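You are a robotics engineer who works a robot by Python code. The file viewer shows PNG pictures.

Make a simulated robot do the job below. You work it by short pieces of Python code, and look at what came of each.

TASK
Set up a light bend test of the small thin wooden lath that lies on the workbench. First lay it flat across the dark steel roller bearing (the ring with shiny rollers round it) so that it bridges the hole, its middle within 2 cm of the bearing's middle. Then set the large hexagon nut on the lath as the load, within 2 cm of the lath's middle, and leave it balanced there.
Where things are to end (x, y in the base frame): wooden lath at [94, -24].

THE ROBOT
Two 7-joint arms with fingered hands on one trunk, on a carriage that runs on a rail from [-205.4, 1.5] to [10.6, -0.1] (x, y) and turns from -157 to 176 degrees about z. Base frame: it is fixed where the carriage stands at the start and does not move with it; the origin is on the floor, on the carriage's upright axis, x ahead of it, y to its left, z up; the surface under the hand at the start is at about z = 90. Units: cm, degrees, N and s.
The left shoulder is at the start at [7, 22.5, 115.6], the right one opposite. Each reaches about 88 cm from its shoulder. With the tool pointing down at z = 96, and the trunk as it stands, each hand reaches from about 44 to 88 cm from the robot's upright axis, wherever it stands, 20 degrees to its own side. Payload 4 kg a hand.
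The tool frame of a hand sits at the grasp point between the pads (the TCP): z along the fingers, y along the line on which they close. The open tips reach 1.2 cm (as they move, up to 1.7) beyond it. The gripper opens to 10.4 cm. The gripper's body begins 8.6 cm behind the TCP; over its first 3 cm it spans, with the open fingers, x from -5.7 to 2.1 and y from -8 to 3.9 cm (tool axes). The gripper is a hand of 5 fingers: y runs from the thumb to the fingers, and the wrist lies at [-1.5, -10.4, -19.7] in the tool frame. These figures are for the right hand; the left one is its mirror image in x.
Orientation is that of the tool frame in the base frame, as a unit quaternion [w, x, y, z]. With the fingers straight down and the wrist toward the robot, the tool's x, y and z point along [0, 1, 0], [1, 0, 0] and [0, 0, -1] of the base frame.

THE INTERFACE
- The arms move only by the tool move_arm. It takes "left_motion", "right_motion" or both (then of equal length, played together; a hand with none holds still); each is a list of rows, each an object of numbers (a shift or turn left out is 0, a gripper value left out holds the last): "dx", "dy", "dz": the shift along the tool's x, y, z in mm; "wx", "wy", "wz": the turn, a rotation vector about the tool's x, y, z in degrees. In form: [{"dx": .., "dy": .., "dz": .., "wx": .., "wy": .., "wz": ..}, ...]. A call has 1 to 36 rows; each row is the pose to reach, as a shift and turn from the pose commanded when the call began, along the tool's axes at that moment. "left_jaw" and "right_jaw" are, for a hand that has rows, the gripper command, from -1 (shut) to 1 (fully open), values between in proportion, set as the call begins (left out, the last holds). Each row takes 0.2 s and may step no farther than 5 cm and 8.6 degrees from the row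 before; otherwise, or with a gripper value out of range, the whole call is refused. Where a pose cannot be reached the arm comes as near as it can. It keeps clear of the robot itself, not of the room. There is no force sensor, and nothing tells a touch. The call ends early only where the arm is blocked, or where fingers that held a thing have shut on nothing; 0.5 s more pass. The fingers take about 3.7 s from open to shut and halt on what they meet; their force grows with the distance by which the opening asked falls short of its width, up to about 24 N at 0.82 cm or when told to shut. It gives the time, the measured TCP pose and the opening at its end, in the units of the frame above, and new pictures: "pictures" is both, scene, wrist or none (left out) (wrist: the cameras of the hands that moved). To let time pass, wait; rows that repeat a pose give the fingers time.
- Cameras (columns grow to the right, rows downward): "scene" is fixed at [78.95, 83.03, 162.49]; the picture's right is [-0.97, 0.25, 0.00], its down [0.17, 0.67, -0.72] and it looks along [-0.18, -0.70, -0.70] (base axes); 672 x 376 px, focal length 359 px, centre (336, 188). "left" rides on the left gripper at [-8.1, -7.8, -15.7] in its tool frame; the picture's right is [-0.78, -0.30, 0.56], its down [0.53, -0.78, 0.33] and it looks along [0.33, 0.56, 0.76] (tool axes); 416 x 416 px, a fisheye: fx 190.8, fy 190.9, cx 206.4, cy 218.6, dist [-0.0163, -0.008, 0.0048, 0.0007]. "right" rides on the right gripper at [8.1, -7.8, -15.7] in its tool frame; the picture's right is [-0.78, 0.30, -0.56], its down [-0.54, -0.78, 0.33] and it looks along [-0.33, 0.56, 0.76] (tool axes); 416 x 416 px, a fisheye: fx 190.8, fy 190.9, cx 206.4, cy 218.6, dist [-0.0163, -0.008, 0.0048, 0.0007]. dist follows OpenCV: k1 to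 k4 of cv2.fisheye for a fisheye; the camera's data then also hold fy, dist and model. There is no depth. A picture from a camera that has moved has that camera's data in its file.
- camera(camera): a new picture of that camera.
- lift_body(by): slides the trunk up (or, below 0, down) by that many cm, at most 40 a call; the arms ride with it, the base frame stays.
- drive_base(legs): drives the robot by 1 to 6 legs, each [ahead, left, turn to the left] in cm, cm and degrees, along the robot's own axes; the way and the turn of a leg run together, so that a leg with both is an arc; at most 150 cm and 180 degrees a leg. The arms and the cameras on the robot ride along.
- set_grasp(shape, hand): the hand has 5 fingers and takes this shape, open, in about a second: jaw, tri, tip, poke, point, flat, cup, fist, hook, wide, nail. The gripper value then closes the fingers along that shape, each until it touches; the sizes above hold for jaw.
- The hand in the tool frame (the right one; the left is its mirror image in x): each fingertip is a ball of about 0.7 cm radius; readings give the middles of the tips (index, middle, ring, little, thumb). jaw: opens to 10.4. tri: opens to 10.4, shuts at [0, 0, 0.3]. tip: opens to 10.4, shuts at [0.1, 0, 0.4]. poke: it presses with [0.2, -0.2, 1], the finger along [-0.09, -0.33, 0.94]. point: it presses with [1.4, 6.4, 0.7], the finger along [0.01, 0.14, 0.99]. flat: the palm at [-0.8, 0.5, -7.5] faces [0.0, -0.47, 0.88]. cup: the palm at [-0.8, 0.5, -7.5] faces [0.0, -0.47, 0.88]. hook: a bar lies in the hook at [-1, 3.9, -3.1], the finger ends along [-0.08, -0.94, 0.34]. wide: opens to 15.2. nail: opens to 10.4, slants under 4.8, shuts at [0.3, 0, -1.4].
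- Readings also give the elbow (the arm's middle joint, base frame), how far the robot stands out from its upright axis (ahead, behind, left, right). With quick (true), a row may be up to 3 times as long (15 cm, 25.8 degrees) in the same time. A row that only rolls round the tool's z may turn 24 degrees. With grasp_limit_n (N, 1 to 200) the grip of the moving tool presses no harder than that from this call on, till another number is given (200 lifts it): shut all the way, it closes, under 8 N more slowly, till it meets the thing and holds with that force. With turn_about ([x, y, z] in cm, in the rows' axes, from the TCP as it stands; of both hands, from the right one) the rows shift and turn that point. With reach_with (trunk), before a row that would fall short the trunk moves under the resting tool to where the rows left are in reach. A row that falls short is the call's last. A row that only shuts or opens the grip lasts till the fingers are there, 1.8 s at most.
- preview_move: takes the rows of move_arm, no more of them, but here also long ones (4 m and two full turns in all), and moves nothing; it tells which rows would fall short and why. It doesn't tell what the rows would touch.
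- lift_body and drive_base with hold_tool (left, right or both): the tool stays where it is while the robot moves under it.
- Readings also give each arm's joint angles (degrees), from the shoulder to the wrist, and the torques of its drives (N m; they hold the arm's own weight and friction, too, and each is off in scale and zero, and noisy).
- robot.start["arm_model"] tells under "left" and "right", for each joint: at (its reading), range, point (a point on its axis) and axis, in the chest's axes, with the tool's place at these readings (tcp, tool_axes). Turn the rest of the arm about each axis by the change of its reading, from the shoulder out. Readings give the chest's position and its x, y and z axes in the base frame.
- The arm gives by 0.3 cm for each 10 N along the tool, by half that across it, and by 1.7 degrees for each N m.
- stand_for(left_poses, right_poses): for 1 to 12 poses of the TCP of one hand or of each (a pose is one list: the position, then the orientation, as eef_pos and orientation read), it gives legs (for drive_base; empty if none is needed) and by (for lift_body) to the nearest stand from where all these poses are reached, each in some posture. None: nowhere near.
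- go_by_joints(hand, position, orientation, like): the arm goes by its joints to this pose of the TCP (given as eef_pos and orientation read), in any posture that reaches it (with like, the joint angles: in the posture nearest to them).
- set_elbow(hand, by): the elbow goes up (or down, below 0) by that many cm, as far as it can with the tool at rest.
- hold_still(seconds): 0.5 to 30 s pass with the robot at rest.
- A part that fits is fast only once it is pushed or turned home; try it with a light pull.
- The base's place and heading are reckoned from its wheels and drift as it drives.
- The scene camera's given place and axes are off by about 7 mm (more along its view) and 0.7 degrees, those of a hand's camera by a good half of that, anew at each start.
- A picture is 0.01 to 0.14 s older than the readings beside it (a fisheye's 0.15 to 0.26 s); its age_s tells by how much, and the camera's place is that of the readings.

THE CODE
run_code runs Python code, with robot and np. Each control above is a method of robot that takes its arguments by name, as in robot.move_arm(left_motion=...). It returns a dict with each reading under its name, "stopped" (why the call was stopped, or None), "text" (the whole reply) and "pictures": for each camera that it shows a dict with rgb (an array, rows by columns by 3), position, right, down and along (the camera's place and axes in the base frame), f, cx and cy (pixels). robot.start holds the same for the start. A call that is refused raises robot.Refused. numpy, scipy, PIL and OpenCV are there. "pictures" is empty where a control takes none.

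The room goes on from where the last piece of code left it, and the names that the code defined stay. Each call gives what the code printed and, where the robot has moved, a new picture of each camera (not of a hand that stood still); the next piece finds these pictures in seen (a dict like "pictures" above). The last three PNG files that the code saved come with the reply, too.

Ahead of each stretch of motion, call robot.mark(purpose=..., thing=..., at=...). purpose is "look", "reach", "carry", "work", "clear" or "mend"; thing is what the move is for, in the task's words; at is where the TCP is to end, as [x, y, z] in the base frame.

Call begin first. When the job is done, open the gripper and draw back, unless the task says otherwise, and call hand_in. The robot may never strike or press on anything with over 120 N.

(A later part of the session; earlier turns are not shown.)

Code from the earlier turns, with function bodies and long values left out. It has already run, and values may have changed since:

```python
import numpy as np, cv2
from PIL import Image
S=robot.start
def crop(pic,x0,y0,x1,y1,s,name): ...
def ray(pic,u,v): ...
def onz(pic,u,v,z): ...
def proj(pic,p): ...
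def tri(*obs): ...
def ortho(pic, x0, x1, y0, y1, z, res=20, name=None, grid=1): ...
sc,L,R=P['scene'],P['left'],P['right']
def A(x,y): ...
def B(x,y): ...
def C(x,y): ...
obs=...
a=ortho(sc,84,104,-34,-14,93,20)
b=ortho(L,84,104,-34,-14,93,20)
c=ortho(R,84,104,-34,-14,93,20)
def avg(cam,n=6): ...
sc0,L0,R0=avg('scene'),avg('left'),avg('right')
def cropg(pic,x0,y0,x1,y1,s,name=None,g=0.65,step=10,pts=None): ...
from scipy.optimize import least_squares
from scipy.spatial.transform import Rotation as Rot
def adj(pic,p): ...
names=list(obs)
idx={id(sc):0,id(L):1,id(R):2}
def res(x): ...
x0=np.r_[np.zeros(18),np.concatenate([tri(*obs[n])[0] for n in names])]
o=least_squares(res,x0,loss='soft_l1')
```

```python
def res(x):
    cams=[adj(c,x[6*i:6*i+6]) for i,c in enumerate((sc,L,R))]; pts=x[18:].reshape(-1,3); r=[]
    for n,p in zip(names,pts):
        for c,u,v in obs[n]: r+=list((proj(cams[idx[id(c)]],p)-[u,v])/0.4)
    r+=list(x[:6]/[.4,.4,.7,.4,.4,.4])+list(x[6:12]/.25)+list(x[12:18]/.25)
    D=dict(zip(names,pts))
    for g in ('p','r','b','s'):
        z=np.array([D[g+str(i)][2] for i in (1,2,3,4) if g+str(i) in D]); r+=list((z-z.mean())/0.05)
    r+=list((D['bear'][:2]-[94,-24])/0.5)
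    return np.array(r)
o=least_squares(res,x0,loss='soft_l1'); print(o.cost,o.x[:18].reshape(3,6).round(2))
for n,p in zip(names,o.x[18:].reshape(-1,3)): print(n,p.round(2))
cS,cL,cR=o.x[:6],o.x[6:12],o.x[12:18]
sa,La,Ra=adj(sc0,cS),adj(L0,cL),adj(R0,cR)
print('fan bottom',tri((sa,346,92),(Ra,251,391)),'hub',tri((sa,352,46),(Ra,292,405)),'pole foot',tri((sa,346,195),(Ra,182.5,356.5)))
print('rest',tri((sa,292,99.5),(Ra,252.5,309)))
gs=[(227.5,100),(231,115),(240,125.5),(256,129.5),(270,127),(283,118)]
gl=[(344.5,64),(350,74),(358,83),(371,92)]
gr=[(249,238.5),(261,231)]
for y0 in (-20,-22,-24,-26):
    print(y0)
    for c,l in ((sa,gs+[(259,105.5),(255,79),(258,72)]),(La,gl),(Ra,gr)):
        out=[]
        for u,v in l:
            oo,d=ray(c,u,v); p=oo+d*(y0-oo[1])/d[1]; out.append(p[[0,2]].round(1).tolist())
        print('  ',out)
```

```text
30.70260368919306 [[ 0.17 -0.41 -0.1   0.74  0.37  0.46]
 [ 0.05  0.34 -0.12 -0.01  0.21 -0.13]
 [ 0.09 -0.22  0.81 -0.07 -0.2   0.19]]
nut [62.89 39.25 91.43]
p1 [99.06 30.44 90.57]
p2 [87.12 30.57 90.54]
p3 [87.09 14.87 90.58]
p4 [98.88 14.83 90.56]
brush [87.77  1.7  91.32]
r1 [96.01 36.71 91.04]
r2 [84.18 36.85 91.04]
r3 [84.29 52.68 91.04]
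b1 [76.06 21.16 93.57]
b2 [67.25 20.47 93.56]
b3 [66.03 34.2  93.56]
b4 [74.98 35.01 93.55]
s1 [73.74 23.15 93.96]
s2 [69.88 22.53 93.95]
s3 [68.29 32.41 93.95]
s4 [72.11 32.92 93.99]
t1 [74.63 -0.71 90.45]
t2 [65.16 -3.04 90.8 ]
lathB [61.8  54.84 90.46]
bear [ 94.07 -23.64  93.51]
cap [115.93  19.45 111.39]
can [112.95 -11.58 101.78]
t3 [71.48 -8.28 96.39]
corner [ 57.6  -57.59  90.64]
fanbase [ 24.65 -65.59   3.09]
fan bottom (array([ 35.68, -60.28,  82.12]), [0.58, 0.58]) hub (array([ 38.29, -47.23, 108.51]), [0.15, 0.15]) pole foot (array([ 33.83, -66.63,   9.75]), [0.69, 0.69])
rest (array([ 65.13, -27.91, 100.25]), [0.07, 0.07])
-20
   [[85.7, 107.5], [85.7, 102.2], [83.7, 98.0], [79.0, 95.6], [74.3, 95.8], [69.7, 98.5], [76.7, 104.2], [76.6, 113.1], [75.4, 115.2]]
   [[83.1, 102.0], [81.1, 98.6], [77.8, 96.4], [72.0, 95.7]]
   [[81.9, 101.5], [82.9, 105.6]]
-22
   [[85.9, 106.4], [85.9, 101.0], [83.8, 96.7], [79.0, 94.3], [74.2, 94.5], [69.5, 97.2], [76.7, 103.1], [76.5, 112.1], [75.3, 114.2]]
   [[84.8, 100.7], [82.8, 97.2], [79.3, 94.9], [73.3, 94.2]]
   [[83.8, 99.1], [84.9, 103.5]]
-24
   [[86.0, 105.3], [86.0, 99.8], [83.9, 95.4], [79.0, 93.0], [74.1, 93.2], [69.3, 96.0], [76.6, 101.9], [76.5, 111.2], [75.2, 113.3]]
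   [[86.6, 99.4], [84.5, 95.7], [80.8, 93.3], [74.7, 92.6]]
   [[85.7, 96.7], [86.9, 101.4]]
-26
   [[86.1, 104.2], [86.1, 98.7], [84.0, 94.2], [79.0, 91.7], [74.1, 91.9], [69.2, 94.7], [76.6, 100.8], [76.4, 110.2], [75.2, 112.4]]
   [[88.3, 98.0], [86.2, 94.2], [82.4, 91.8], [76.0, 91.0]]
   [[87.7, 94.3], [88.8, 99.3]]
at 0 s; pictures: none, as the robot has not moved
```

```python
def Ryaw(a):
    a=np.radians(a); y=np.array([np.cos(a),np.sin(a),0]); z=np.array([0,0,-1.]); return np.stack([np.cross(y,z),y,z],1)
def quat(M):
    q=Rot.from_matrix(M).as_quat(); return [q[3],q[0],q[1],q[2]]
def mat(q): return Rot.from_quat([q[1],q[2],q[3],q[0]]).as_matrix()
poses=[[64,50,90]+quat(Ryaw(23)),[63,39.3,90]+quat(Ryaw(0)),[94,-24,93]+quat(Ryaw(-55)),[94,-24,105]+quat(Ryaw(-55))]
print(robot.stand_for(right_poses=[[float(v) for v in p] for p in poses])['text'])
AM=S['arm_model']['right']
def fk(q):
    T=np.eye(4); pts=[]
    for i in range(7):
        a=np.array(AM['axis'][i]);a/=np.linalg.norm(a);p=np.array(AM['point'][i]); pts.append(T[:3,:3]@p+T[:3,3])
        Rm=Rot.from_rotvec(a*np.radians(q[i]-AM['at'][i])).as_matrix(); Ti=np.eye(4);Ti[:3,:3]=Rm;Ti[:3,3]=p-Rm@p; T=T@Ti
    return T[:3,:3]@np.array(AM['tcp'])+T[:3,3],T[:3,:3]@np.array(AM['tool_axes']).T,np.array(pts)
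lo,hi=np.array(AM['range']).T
def ik(p,M,chest,head,q0):
    Rc=Rot.from_euler('z',head,degrees=True).as_matrix(); pc=Rc.T@(np.array(p)-chest); Mc=Rc.T@M
    def f(q):
        a,b,_=fk(q); return np.r_[a-pc,np.degrees(Rot.from_matrix(b.T@Mc).as_rotvec())*.5,(q-q0)*.003]
    o=least_squares(f,np.clip(q0,lo+.1,hi-.1),bounds=(lo,hi)); return o.x,np.abs(o.fun[:6]).max(),fk(o.x)[2]@Rc.T+chest
for head,cz in ((45,115.6),(50,115.6),(50,125),(55,125)):
    print(head,cz); q=np.array(AM['at'])
    for p,yw in (([60,48,105],30),([64,50,90],23),([63,39.3,90],0),([80,10,105],-20),([94,-24,93],-55),([94,-24,93],-70)):
        q,e,pts=ik(p,Ryaw(yw),np.array([10,0,cz]),head,q); print('  ',p,yw,q.round(),round(e,2),'elbow',pts[3].round(),'wrist',pts[5].round())
cropg(L0,0,100,300,416,4,'a.png',step=0);cropg(sc0,280,0,672,260,3,'b.png',step=0);
```

```text
legs: [[10.66, -0.08, 0.0], [0.0, 0.0, 60.0]]
by: 0.0
45 115.6
   [60, 48, 105] 30 [ 101.   10.  -92.   67. -116.   83. -106.] 0.0 elbow [ 57.  10. 122.] wrist [ 52.  41. 125.]
   [64, 50, 90] 23 [  88.    4.  -98.   53. -124.   72. -101.] 0.0 elbow [ 55.  13. 114.] wrist [ 55.  45. 110.]
   [63, 39.3, 90] 0 [  89.   17.  -99.   78. -124.   93.  -71.] 0.0 elbow [ 60.   7. 115.] wrist [ 53.  38. 110.]
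   [80, 10, 105] -20 [ 104.   61.  -93.   99. -119.  104.  -85.] 0.0 elbow [ 64. -19. 120.] wrist [ 70.  12. 125.]
   [94, -24, 93] -55 [  95.   84. -101.   70. -125.   83.  -90.] 0.0 elbow [ 58. -31. 116.] wrist [ 87. -16. 113.]
   [94, -24, 93] -70 [  94.   79. -101.   63. -123.   91.  -79.] 0.0 elbow [ 60. -28. 116.] wrist [ 89. -15. 113.]
50 115.6
   [60, 48, 105] 30 [ 101.   18.  -92.   74. -116.   86. -103.] 0.0 elbow [ 59.  10. 122.] wrist [ 52.  41. 125.]
   [64, 50, 90] 23 [  88.   13.  -98.   62. -125.   75.  -97.] 0.0 elbow [ 58.  13. 114.] wrist [ 55.  45. 110.]
   [63, 39.3, 90] 0 [  89.   24.  -98.   84. -125.   95.  -69.] 0.0 elbow [ 62.   7. 115.] wrist [ 53.  38. 110.]
   [80, 10, 105] -20 [ 104.   70.  -91.  103. -120.  106.  -85.] 0.0 elbow [ 64. -19. 119.] wrist [ 70.  12. 125.]
   [94, -24, 93] -55 [  95.   92. -100.   73. -126.   83.  -91.] 0.0 elbow [ 58. -31. 115.] wrist [ 87. -16. 113.]
   [94, -24, 93] -70 [  95.   87. -101.   66. -124.   91.  -80.] 0.0 elbow [ 60. -28. 116.] wrist [ 89. -15. 113.]
50 125
   [60, 48, 105] 30 [  93.   18.  -95.   76. -123.   80.  -98.] 0.0 elbow [ 60.  10. 127.] wrist [ 52.  41. 125.]
   [64, 50, 90] 23 [  80.   10. -100.   55. -130.   67.  -94.] 0.0 elbow [ 56.  14. 118.] wrist [ 55.  45. 110.]
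   [63, 39.3, 90] 0 [  80.   22. -101.   79. -132.   88.  -66.] 0.0 elbow [ 60.   8. 119.] wrist [ 53.  38. 110.]
   [80, 10, 105] -20 [  93.   71.  -94.  105. -126.   97.  -78.] 0.0 elbow [ 64. -19. 125.] wrist [ 70.  12. 125.]
   [94, -24, 93] -55 [  81.   88. -104.   68. -121.   69.  -82.] 0.0 elbow [ 60. -29. 124.] wrist [ 87. -16. 113.]
   [94, -24, 93] -70 [  81.   83. -104.   61. -117.   77.  -73.] 0.0 elbow [ 61. -26. 124.] wrist [ 89. -15. 113.]
55 125
   [60, 48, 105] 30 [  93.   26.  -95.   82. -124.   82.  -95.] 0.0 elbow [ 61.  11. 127.] wrist [ 52.  41. 125.]
   [64, 50, 90] 23 [  80.   19. -100.   63. -132.   69.  -90.] 0.0 elbow [ 58.  14. 119.] wrist [ 55.  45. 110.]
   [63, 39.3, 90] 0 [  79.   30. -100.   84. -132.   89.  -63.] 0.0 elbow [ 62.   9. 119.] wrist [ 53.  38. 110.]
   [80, 10, 105] -20 [  91.   79.  -92.  108. -126.   98.  -79.] 0.0 elbow [ 64. -19. 125.] wrist [ 70.  12. 125.]
   [94, -24, 93] -55 [  82.   96. -106.   70. -120.   67.  -82.] 0.0 elbow [ 59. -28. 125.] wrist [ 87. -16. 113.]
   [94, -24, 93] -70 [  82.   91. -106.   63. -116.   76.  -73.] 0.0 elbow [ 61. -26. 124.] wrist [ 89. -15. 113.]
at 0 s; pictures: scene, a.png, b.png
```

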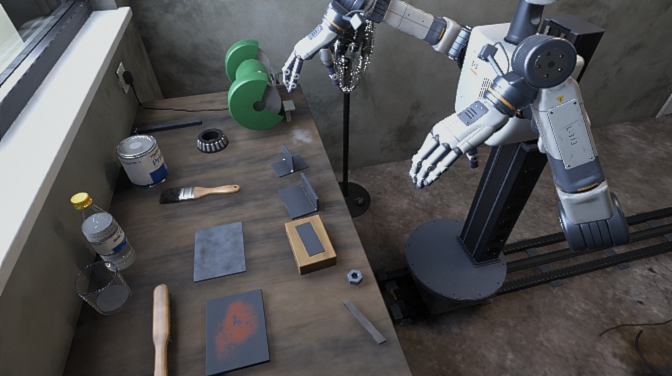

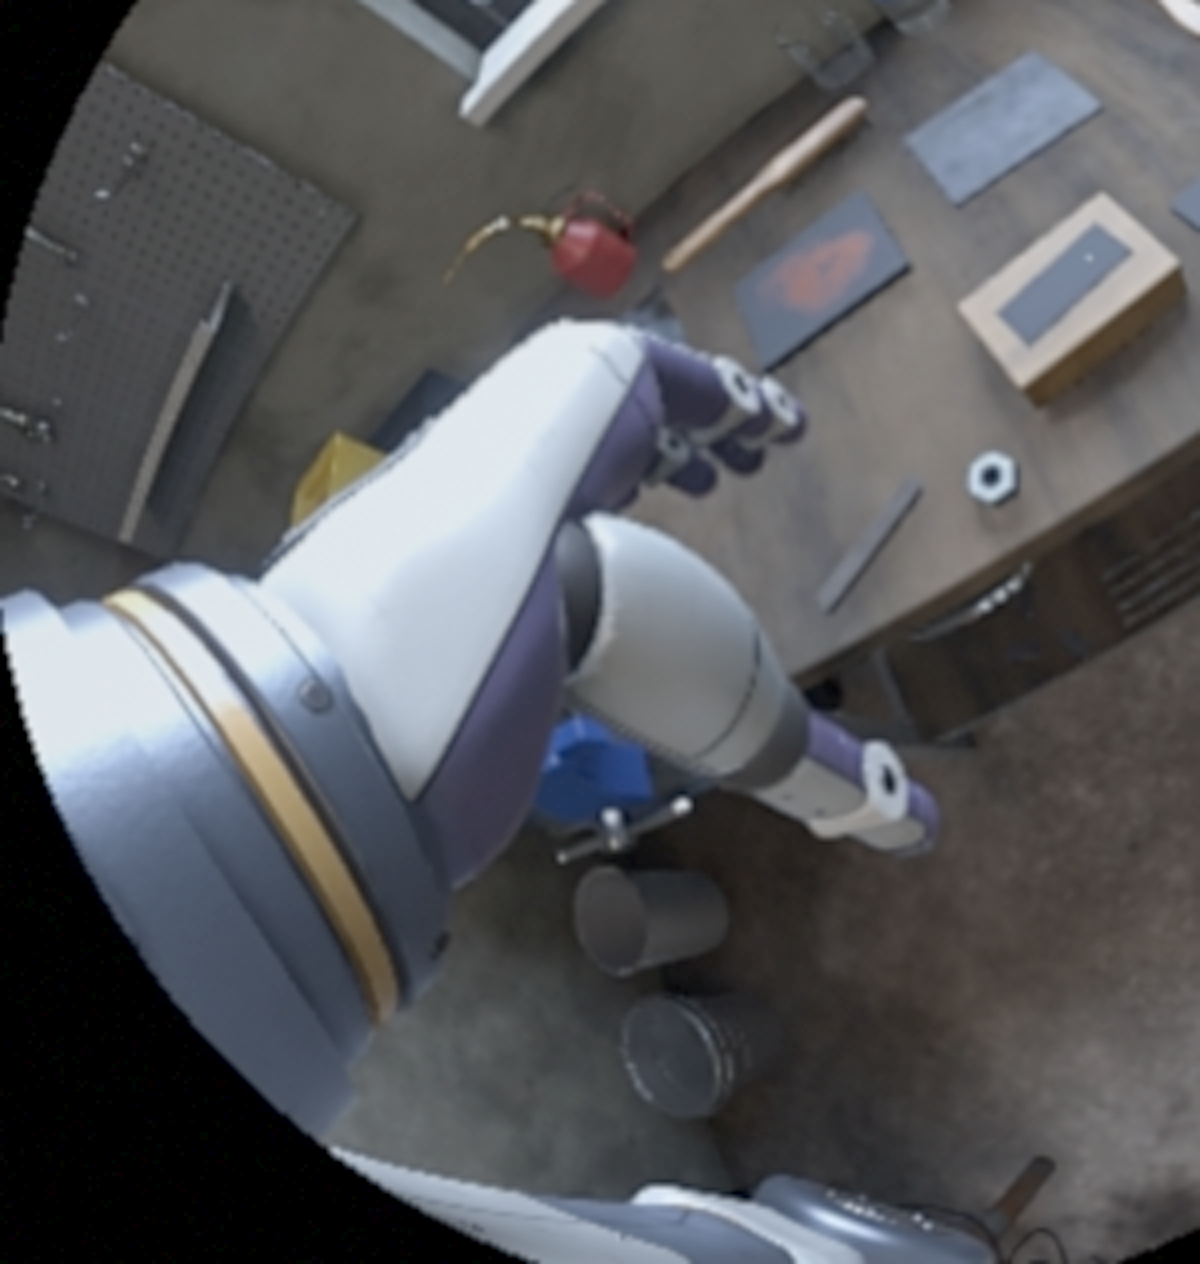

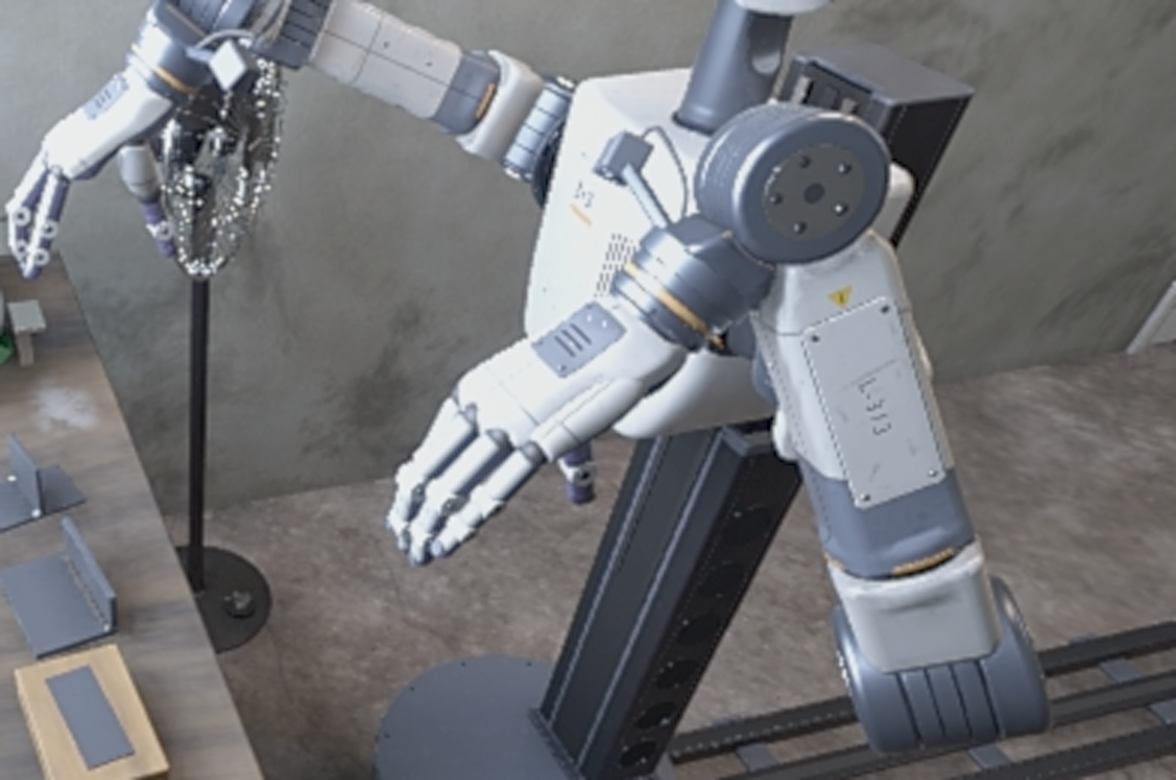

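```python
def show(r,keys=('time','stopped','right_eef_pos','right_orientation','right_opening','right_fingertips','right_joint angles','right_joint torques','right_elbow','chest position','robot x, y, heading')):
    for k in keys: print(k,r.get(k))
robot.mark(purpose='reach',thing='wooden lath',at=[48.5,49.3,119.6])
r=robot.drive_base(legs=[[10,0,0],[0,0,52]]); print(r['text'])
r=robot.lift_body(by=14,hold_tool='right'); print(r['text'])
```

```text
time: 3.6
left_eef_pos: [7.47, 60.53, 120.29]
left_orientation: [0.0, 0.325, 0.946, 0.0]
left_opening: 10.36
left_shape: jaw
left_fingertips: [[-0.55, 5.82, 0.3], [1.15, 5.94, 0.42], [2.72, 5.95, 0.04], [4.28, 5.72, -1.88], [-0.09, -5.87, 0.24]]
left_joint angles: [75.2, 63.8, -20.4, 108.1, 75.5, -115.2, 28.0]
left_joint torques: [10.29, 2.7, 4.23, -0.41, -0.41, 0.56, -0.03]
left_elbow: [-17.91, 50.27, 113.26]
right_eef_pos: [48.18, 49.36, 119.59]
right_orientation: [0.0, 0.324, 0.946, 0.001]
right_opening: 10.37
right_shape: jaw
right_fingertips: [[0.5, 5.81, 0.28], [-1.09, 5.88, 0.4], [-2.86, 5.95, 0.02], [-4.33, 5.67, -1.87], [-0.02, -5.91, 0.2]]
right_joint angles: [113.0, 13.0, -82.4, 74.2, -104.3, 90.4, -119.8]
right_joint torques: [18.31, 2.29, 6.4, -1.23, -0.5, -0.4, 0.22]
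right_elbow: [55.22, 12.4, 129.17]
trunk travel left (down, up): [-65.1, 28.9]
robot x, y, heading: [9.79, -0.11, 52.2]
stands out: [70.1, 154.3, 196.1, 35.3]
chest position: [9.87, -0.13, 115.56]
chest axes: [[0.6139, 0.7894, -0.0001], [-0.7894, 0.6139, 0.0004], [0.0004, -0.0001, 1.0]]
time: 6.2
left_eef_pos: [7.44, 60.58, 134.18]
left_orientation: [0.0, 0.325, 0.946, 0.0]
left_opening: 10.36
left_shape: jaw
left_fingertips: [[-0.55, 5.82, 0.3], [1.15, 5.94, 0.42], [2.72, 5.95, 0.04], [4.28, 5.72, -1.88], [-0.09, -5.87, 0.24]]
left_joint angles: [74.9, 63.9, -20.2, 108.2, 75.5, -115.1, 28.0]
left_joint torques: [9.89, 3.44, 4.16, -0.2, -0.34, 0.69, 0.0]
left_elbow: [-17.76, 50.2, 127.24]
right_eef_pos: [48.16, 49.26, 119.5]
right_orientation: [0.0, 0.323, 0.946, 0.0]
right_opening: 10.37
right_shape: jaw
right_fingertips: [[0.5, 5.81, 0.28], [-1.09, 5.88, 0.4], [-2.86, 5.95, 0.02], [-4.33, 5.67, -1.87], [-0.02, -5.91, 0.2]]
right_joint angles: [101.6, 17.3, -89.4, 87.0, -114.0, 81.9, -108.8]
right_joint torques: [18.82, 1.69, 6.9, -1.31, -0.59, -0.24, 0.16]
right_elbow: [58.14, 12.28, 136.32]
trunk travel left (down, up): [-79.1, 14.9]
robot x, y, heading: [9.79, -0.12, 52.3]
stands out: [70.1, 154.2, 196.1, 36.9]
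chest position: [9.89, -0.16, 129.61]
chest axes: [[0.6135, 0.7897, 0.0002], [-0.7897, 0.6135, 0.0], [-0.0001, -0.0001, 1.0]]
at 6 s; pictures: scene, right, left
```

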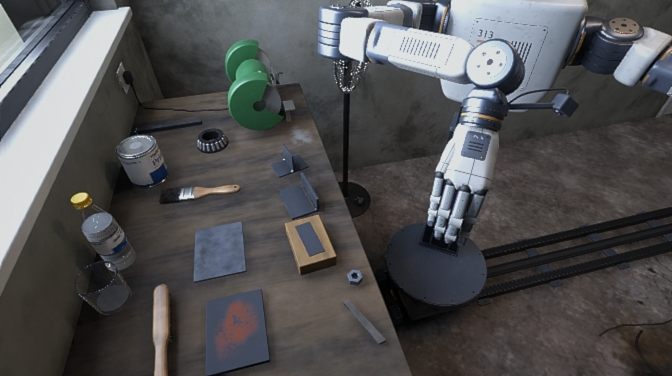

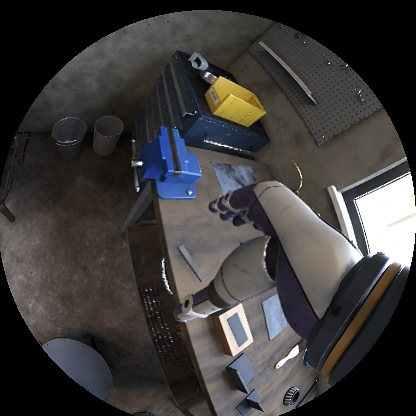

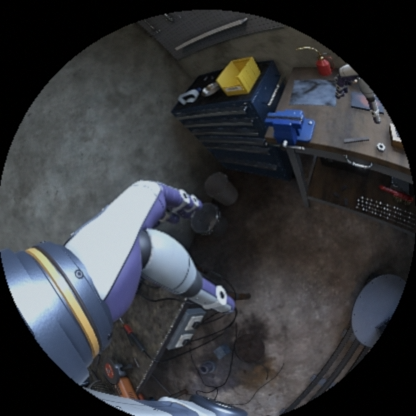

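```python
from scipy.spatial.transform import Slerp
from scipy.interpolate import PchipInterpolator
views=[]
def snap(tag,n=5):
    p=avg('right',n); p['tag']=tag; p['tcp']=np.array(last['right_eef_pos']); p['M']=mat(last['right_orientation']); p['tips']=np.array(last['right_fingertips']); views.append(p); return p
last=r
def rows_to(way,step=3.0,astep=6.0,nmin=2,start=None):
    p0,M0=start if start is not None else (np.array(last['right_eef_pos']),mat(last['right_orientation']))
    ps=np.array([p0]+[w[0] for w in way],float); Ms=Rot.from_matrix([M0]+[w[1] for w in way])
    d=np.maximum(np.linalg.norm(np.diff(ps,axis=0),axis=1)/step,np.degrees((Ms[:-1].inv()*Ms[1:]).magnitude())/astep)
    s=np.r_[0,np.cumsum(d)]; n=int(min(36,max(nmin,np.ceil(s[-1]*1.25))))
    t=np.arange(1,n+1)/n; t=0.5*t+0.5*(t*t*(3-2*t)); t=np.clip(t*s[-1],0,s[-1])
    pp=PchipInterpolator(s,ps)(t); MM=Slerp(s,Ms)(t); rows=[]
    for p,m in zip(pp,MM.as_matrix()):
        dd=M0.T@(p-p0)*10; w=np.degrees(Rot.from_matrix(M0.T@m).as_rotvec())
        rows.append(dict(zip(('dx','dy','dz','wx','wy','wz'),map(float,np.r_[dd,w]))))
    return rows
def jaw(w): return float(np.clip(2*w/10.4-1,-1,1))
def go(way,w=None,step=3.0,astep=6.0,nmin=2,**k):
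    global last
    if w is not None: k['right_jaw']=jaw(w)
    last=robot.move_arm(right_motion=rows_to(way,step,astep,nmin),**k); show(last); return last
v1=snap('v1')
a=ortho(adj(v1,cR),54,74,35,60,90.6,25)
robot.mark(purpose='reach',thing='wooden lath',at=[63,49.5,101])
last=robot.set_grasp(shape='nail',hand='right')
go([([63,49.5,101],Ryaw(23))],w=2.8)
v2=snap('v2')
b=ortho(adj(v2,cR),54,74,35,60,90.6,25)
Image.fromarray(np.hstack([a,b])).save('a.png')
cropg(v2,130,170,290,330,6,'b.png');
```

```text
time 9.9
stopped None
right_eef_pos [62.95, 49.55, 100.89]
right_orientation [0.002, 0.552, 0.834, -0.001]
right_opening 2.8
right_fingertips [[0.22, 2.07, -1.38], [-0.94, -0.42, -4.73], [-2.57, -0.75, -5.49], [-3.58, -0.86, -6.26], [0.18, -2.19, -1.51]]
right_joint angles [86.0, 16.5, -99.5, 65.9, -127.1, 74.4, -92.2]
right_joint torques [21.39, 1.21, 5.73, -0.19, -0.65, 0.15, 0.23]
right_elbow [58.38, 13.05, 127.01]
chest position [9.91, -0.15, 129.59]
robot x, y, heading [9.79, -0.12, 52.3]
at 10 s; pictures: scene, right, a.png, b.png
```

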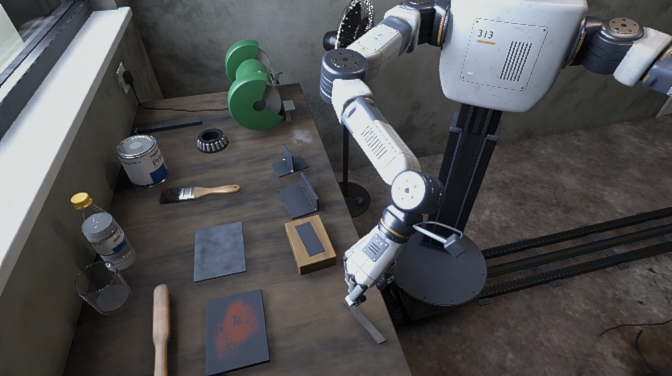

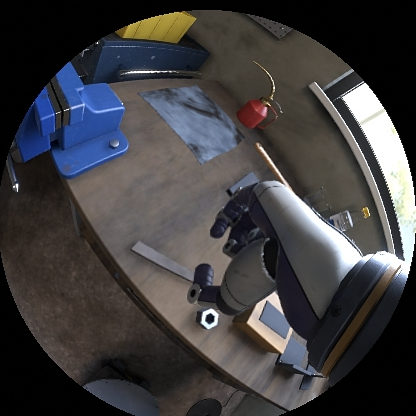

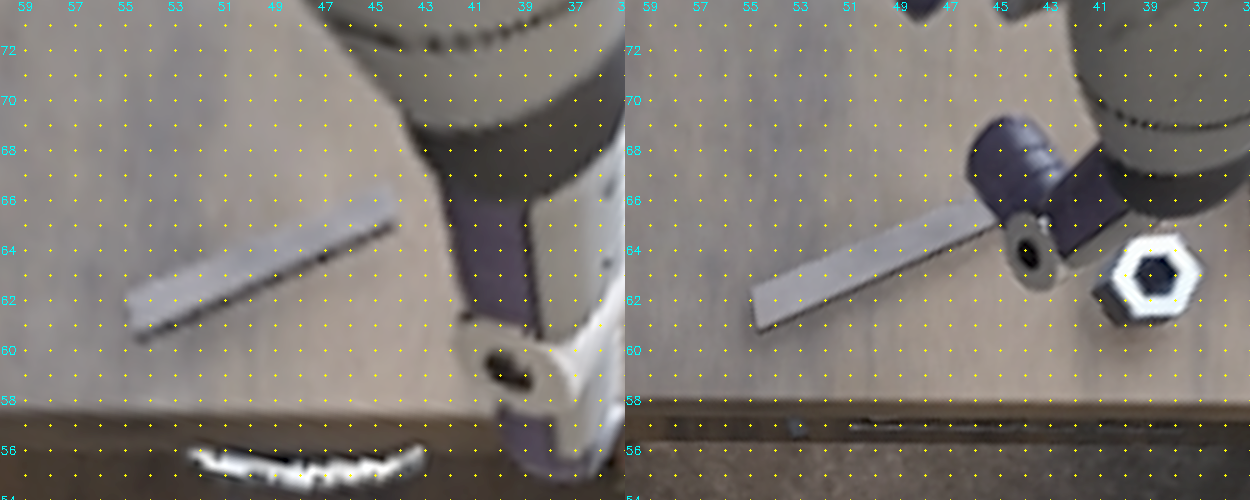

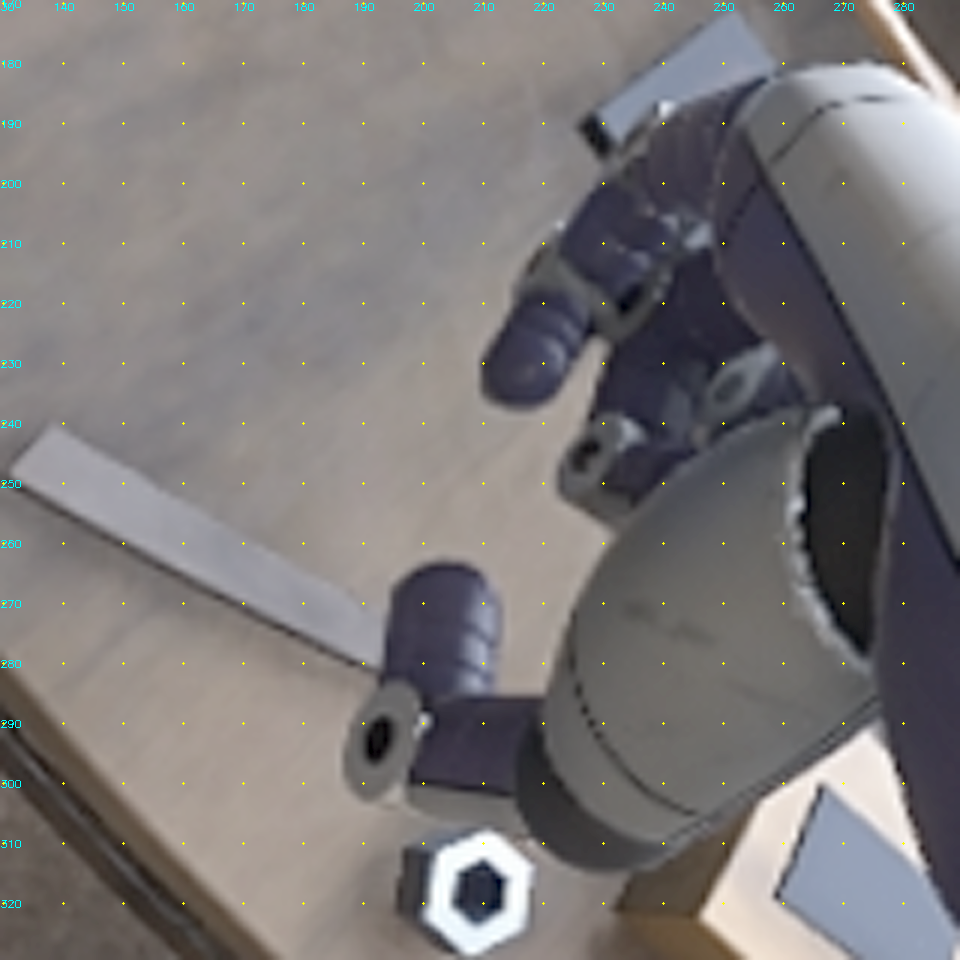

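```python
for v in (v1,v2):
    tp=v['tcp']+v['tips']@v['M'].T; print(proj(v,tp)[[0,4]].round(1),proj(adj(v,cR),tp)[[0,4]].round(1))
cropg(v1,165,150,315,416,6,'a.png')
cropg(v2,100,70,280,260,6,'b.png')
cropg(v2,190,280,330,390,8,'c.png');
```

```text
[[214.8 206.3]
 [184.4 305.8]] [[215.  207.6]
 [183.4 311.7]]
[[216.3 231.5]
 [204.4 270. ]] [[216.5 234.2]
 [204.1 274.8]]
at 10 s; pictures: a.png, b.png, c.png
```

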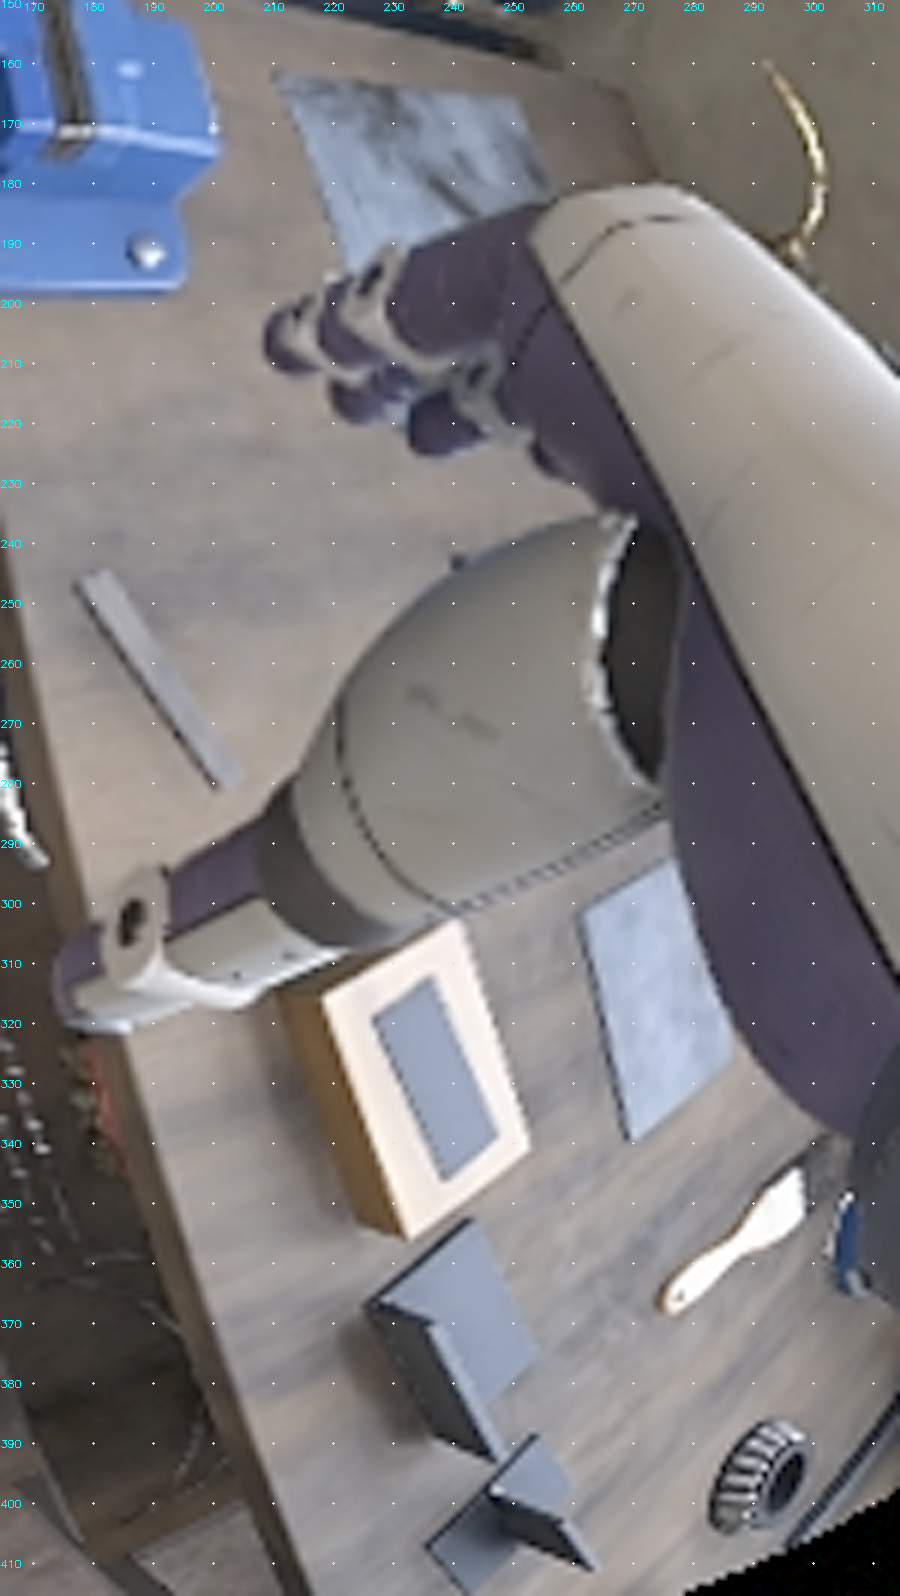

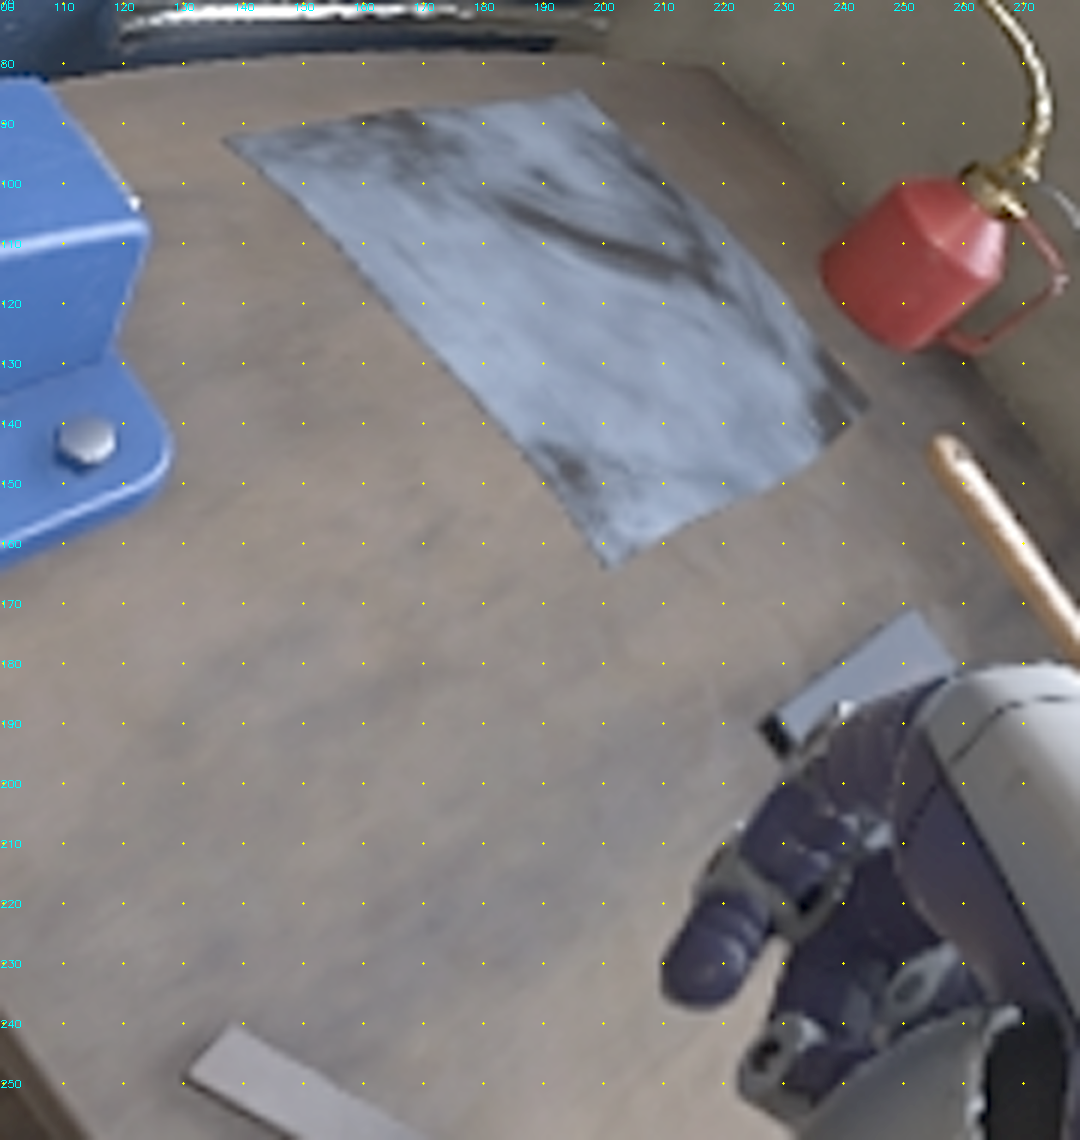

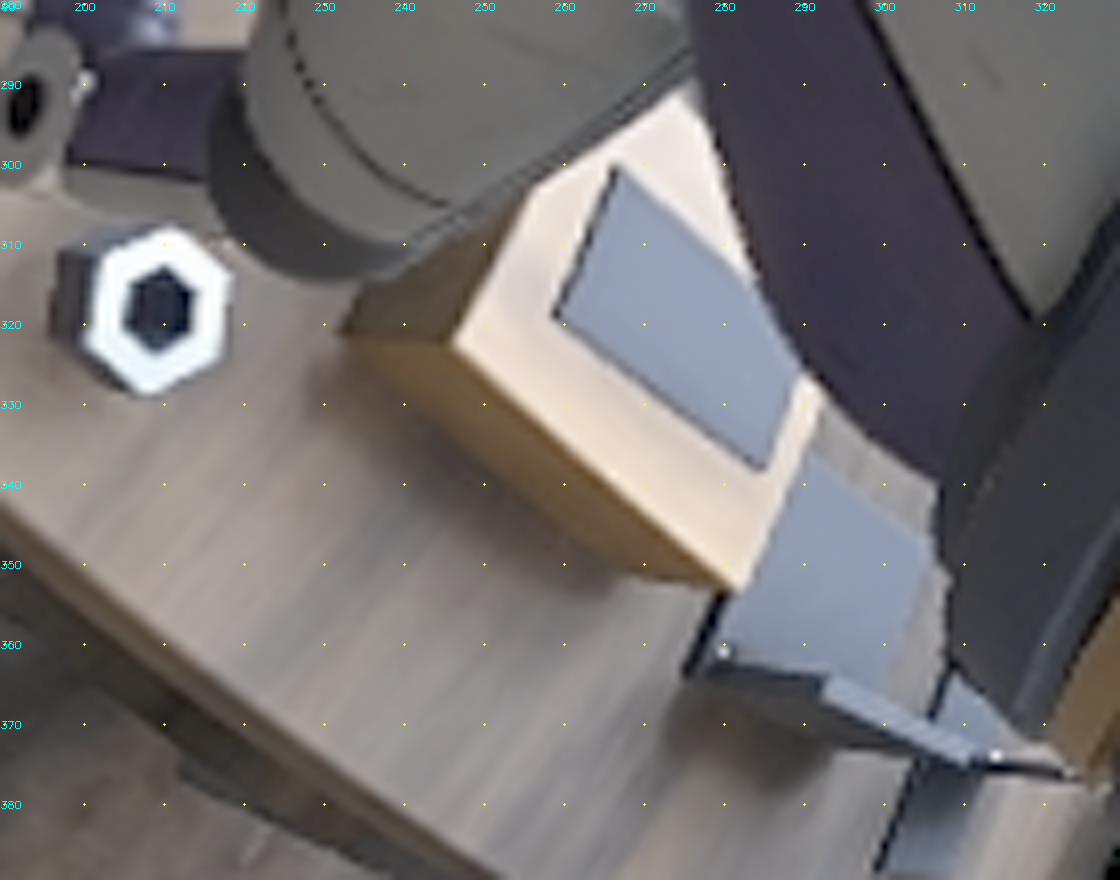

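```python
V={'sc':sc,'L':L,'R':R,'v1':v1,'v2':v2}
nm={id(sc):'sc',id(L):'L',id(R):'R'}
O={k:{nm[id(c)]:(u,v) for c,u,v in l} for k,l in obs.items() if k not in('fanbase','corner','cap','can','lathB')}
def add(view,**pts):
    for k,p in pts.items(): O.setdefault(k,{})[view]=p
add('v1',b3=(218.2,315.8),b4=(241.3,301.8),b1=(253,340.2),b2=(232.5,356.2),s3=(226.3,319),s4=(236.8,312),s1=(247,339),s2=(238.5,346),p2=(261.5,301.8),p3=(269.7,339.5),brush=(277.8,365.5),bear=(295.5,396.5),t1=(253.8,388.3),
    c1=(210,161.7),c2=(250.5,165.7),bolt=(189.3,191.3),l1=(177.7,246.3),l2=(182.3,244.1),l3=(201.8,281),l4=(205.3,278),bb2=(224,353.3))
add('v2',b3=(246.2,322.4),b2=(281.8,353.3),s3=(259,319),s4=(266.8,300.2),s2=(285.3,338.2),nut=(209.3,318.2),c1=(136.7,92.7),c2=(196.3,84.3),bolt=(114.2,142.2),l1=(130.9,247.9),l2=(138,239.9),r3=(228.7,188.3),bb3=(231.7,321.2),bb2=(267.5,351))
add('sc',l1=(325+613/10-.5,255+851/10-.5),l2=(325+538/10-.5,255+886/10-.5),l3=(325+243/10-.5,255+450/10-.5),l4=(325+186/10-.5,255+476/10-.5),bb3=(325+112/10-.5,255+99/10-.5))
tipobs=[('v2',0,(216.2,231)),('v2',4,(203.8,271.8)),('v1',0,(214,206.5))]
def cams(x):
    out={}
    Rb=Rot.from_euler('z',x[20],degrees=True).as_matrix()
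    for k,v in V.items():
        c=adj(v,x[:6] if k=='sc' else x[6:12] if k=='L' else x[12:18])
        if k in('sc','L','R'):
            c['position']=Rb@(c['position']-[10,0,0])+[10+x[18],x[19],0]
            for a in('right','down','along'): c[a]=Rb@c[a]
        out[k]=c
    return out
def BA(flat=(('p1','p2','p3','p4'),('r1','r2','r3'),('b1','b2','b3','b4'),('s1','s2','s3','s4'),('l1','l2','l3','l4'),('bb2','bb3'))):
    N=[k for k in O if len(O[k])>1]
    def res(x):
        C_=cams(x); D=dict(zip(N,x[21:].reshape(-1,3))); r=[]
        for n in N:
            for k,uv in O[n].items(): r+=list((proj(C_[k],D[n])-uv)/0.5)
        for k,i,uv in tipobs: r+=list((proj(C_[k],V[k]['tcp']+V[k]['M']@V[k]['tips'][i])-uv)/1.0)
        r+=list(x[:6]/[.4,.4,.7,.45,.45,.45])+list(x[6:12]/[.25,.25,.4,.25,.25,.25])+list(x[12:18]/[.25,.25,.4,.25,.25,.25])+list(x[18:21]/[.3,.3,.5])
        for g in flat:
            z=np.array([D[i][2] for i in g]); r+=list((z-z.mean())/0.03)
        return np.array(r)
    x0=np.r_[np.zeros(21),np.concatenate([tri(*[(V[k],*uv) for k,uv in O[n].items()])[0] for n in N])]
    o=least_squares(res,x0,loss='soft_l1'); sd=np.sqrt(np.diag(np.linalg.pinv(o.jac.T@o.jac)))
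    print(o.cost,len(o.fun)-len(x0)); print(o.x[:18].reshape(3,6).round(2),o.x[18:21].round(2))
    D=dict(zip(N,o.x[21:].reshape(-1,3)))
    for n,s in zip(N,sd[21:].reshape(-1,3)): print(n,D[n].round(2),s.round(2))
    return o.x[:21],D
X,D=BA()
```

```text
27.5451592809243 141
[[ 0.04 -0.57 -0.51  0.57  0.48  0.35]
 [ 0.21  0.39 -0.3  -0.18  0.18 -0.05]
 [ 0.09  0.05  0.81  0.06 -0.05  0.07]] [-0.13 -0.14 -0.2 ]
nut [62.77 38.89 91.04] [0.13 0.13 0.24]
p1 [99.24 29.96 90.13] [0.24 0.23 0.26]
p2 [87.2  30.12 90.12] [0.19 0.19 0.26]
p3 [87.13 14.31 90.13] [0.2  0.23 0.26]
p4 [99.01 14.27 90.13] [0.24 0.27 0.26]
brush [87.78  1.05 90.92] [0.23 0.28 0.31]
r1 [96.17 36.3  90.66] [0.23 0.21 0.25]
r2 [84.24 36.46 90.67] [0.19 0.18 0.25]
r3 [84.44 52.43 90.67] [0.2  0.14 0.25]
b1 [76.03 20.69 93.18] [0.16 0.18 0.22]
b2 [67.11 19.98 93.18] [0.14 0.18 0.22]
b3 [65.97 33.81 93.18] [0.13 0.14 0.22]
b4 [74.99 34.63 93.18] [0.16 0.15 0.22]
s1 [73.66 22.66 93.56] [0.16 0.18 0.22]
s2 [69.83 22.08 93.56] [0.15 0.17 0.22]
s3 [68.16 31.99 93.56] [0.14 0.14 0.21]
s4 [72.09 32.53 93.57] [0.14 0.15 0.21]
t1 [74.56 -1.38 89.92] [0.21 0.26 0.32]
t2 [65.   -3.71 90.31] [0.21 0.28 0.37]
bear [ 93.99 -24.37  93.06] [0.34 0.51 0.39]
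t3 [71.35 -9.03 95.94] [0.23 0.32 0.35]
c1 [81.24 83.69 89.94] [0.99 0.95 0.95]
c2 [104.53  85.05  90.82] [1.95 1.16 1.07]
bolt [67.42 69.68 92.3 ] [0.63 0.61 0.99]
l1 [60.92 54.52 90.28] [0.14 0.1  0.25]
l2 [62.53 54.82 90.28] [0.14 0.1  0.25]
l3 [65.66 43.97 90.28] [0.15 0.13 0.25]
l4 [67.05 44.35 90.28] [0.16 0.17 0.25]
bb2 [67.08 20.16 89.45] [0.21 0.34 0.31]
bb3 [65.99 33.74 89.46] [0.15 0.22 0.31]
at 10 s; pictures: none, as the robot has not moved
```

```python
Ml=Ryaw(23.8); cl=np.array([64.04,49.42,0])-Ml@[0.25,-0.04,0]
robot.mark(purpose='reach',thing='wooden lath',at=[float(cl[0]),float(cl[1]),89.1])
go([([cl[0],cl[1],90.8],Ml)],step=2.2)
v3=snap('v3'); V['v3']=v3
C_=cams(X)
for k,i,uv in tipobs: print(proj(C_[k],V[k]['tcp']+V[k]['M']@V[k]['tips'][i])-uv)
cropg(v3,130,190,290,330,7,'a.png',pts=[proj(C_['v3'],D[k]) for k in ('l1','l2','l3','l4','nut','b3','bb3')])
cropg(v3,90,40,290,200,6,'b.png',pts=[proj(C_['v3'],D[k]) for k in ('c1','c2','bolt','r3')])
s3=avg('scene');cropg(s3,320,260,410,360,10,'c.png');
```

```text
time 11.5
stopped None
right_eef_pos [64.18, 49.09, 90.88]
right_orientation [-0.004, 0.547, 0.837, 0.001]
right_opening 2.8
right_fingertips [[0.22, 2.07, -1.38], [-0.94, -0.42, -4.73], [-2.57, -0.75, -5.49], [-3.58, -0.86, -6.26], [0.18, -2.19, -1.51]]
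right_joint angles [77.1, 14.0, -102.8, 57.1, -131.9, 63.9, -90.2]
right_joint torques [21.11, 1.18, 4.87, 0.3, -0.57, 0.06, 0.25]
right_elbow [56.88, 13.59, 121.61]
chest position [9.9, -0.15, 129.59]
robot x, y, heading [9.79, -0.11, 52.3]
[-0.19947613  0.73846461]
[-0.29722229  0.30204086]
[ 0.50075795 -0.90514506]
at 12 s; pictures: scene, right, a.png, b.png, c.png
```

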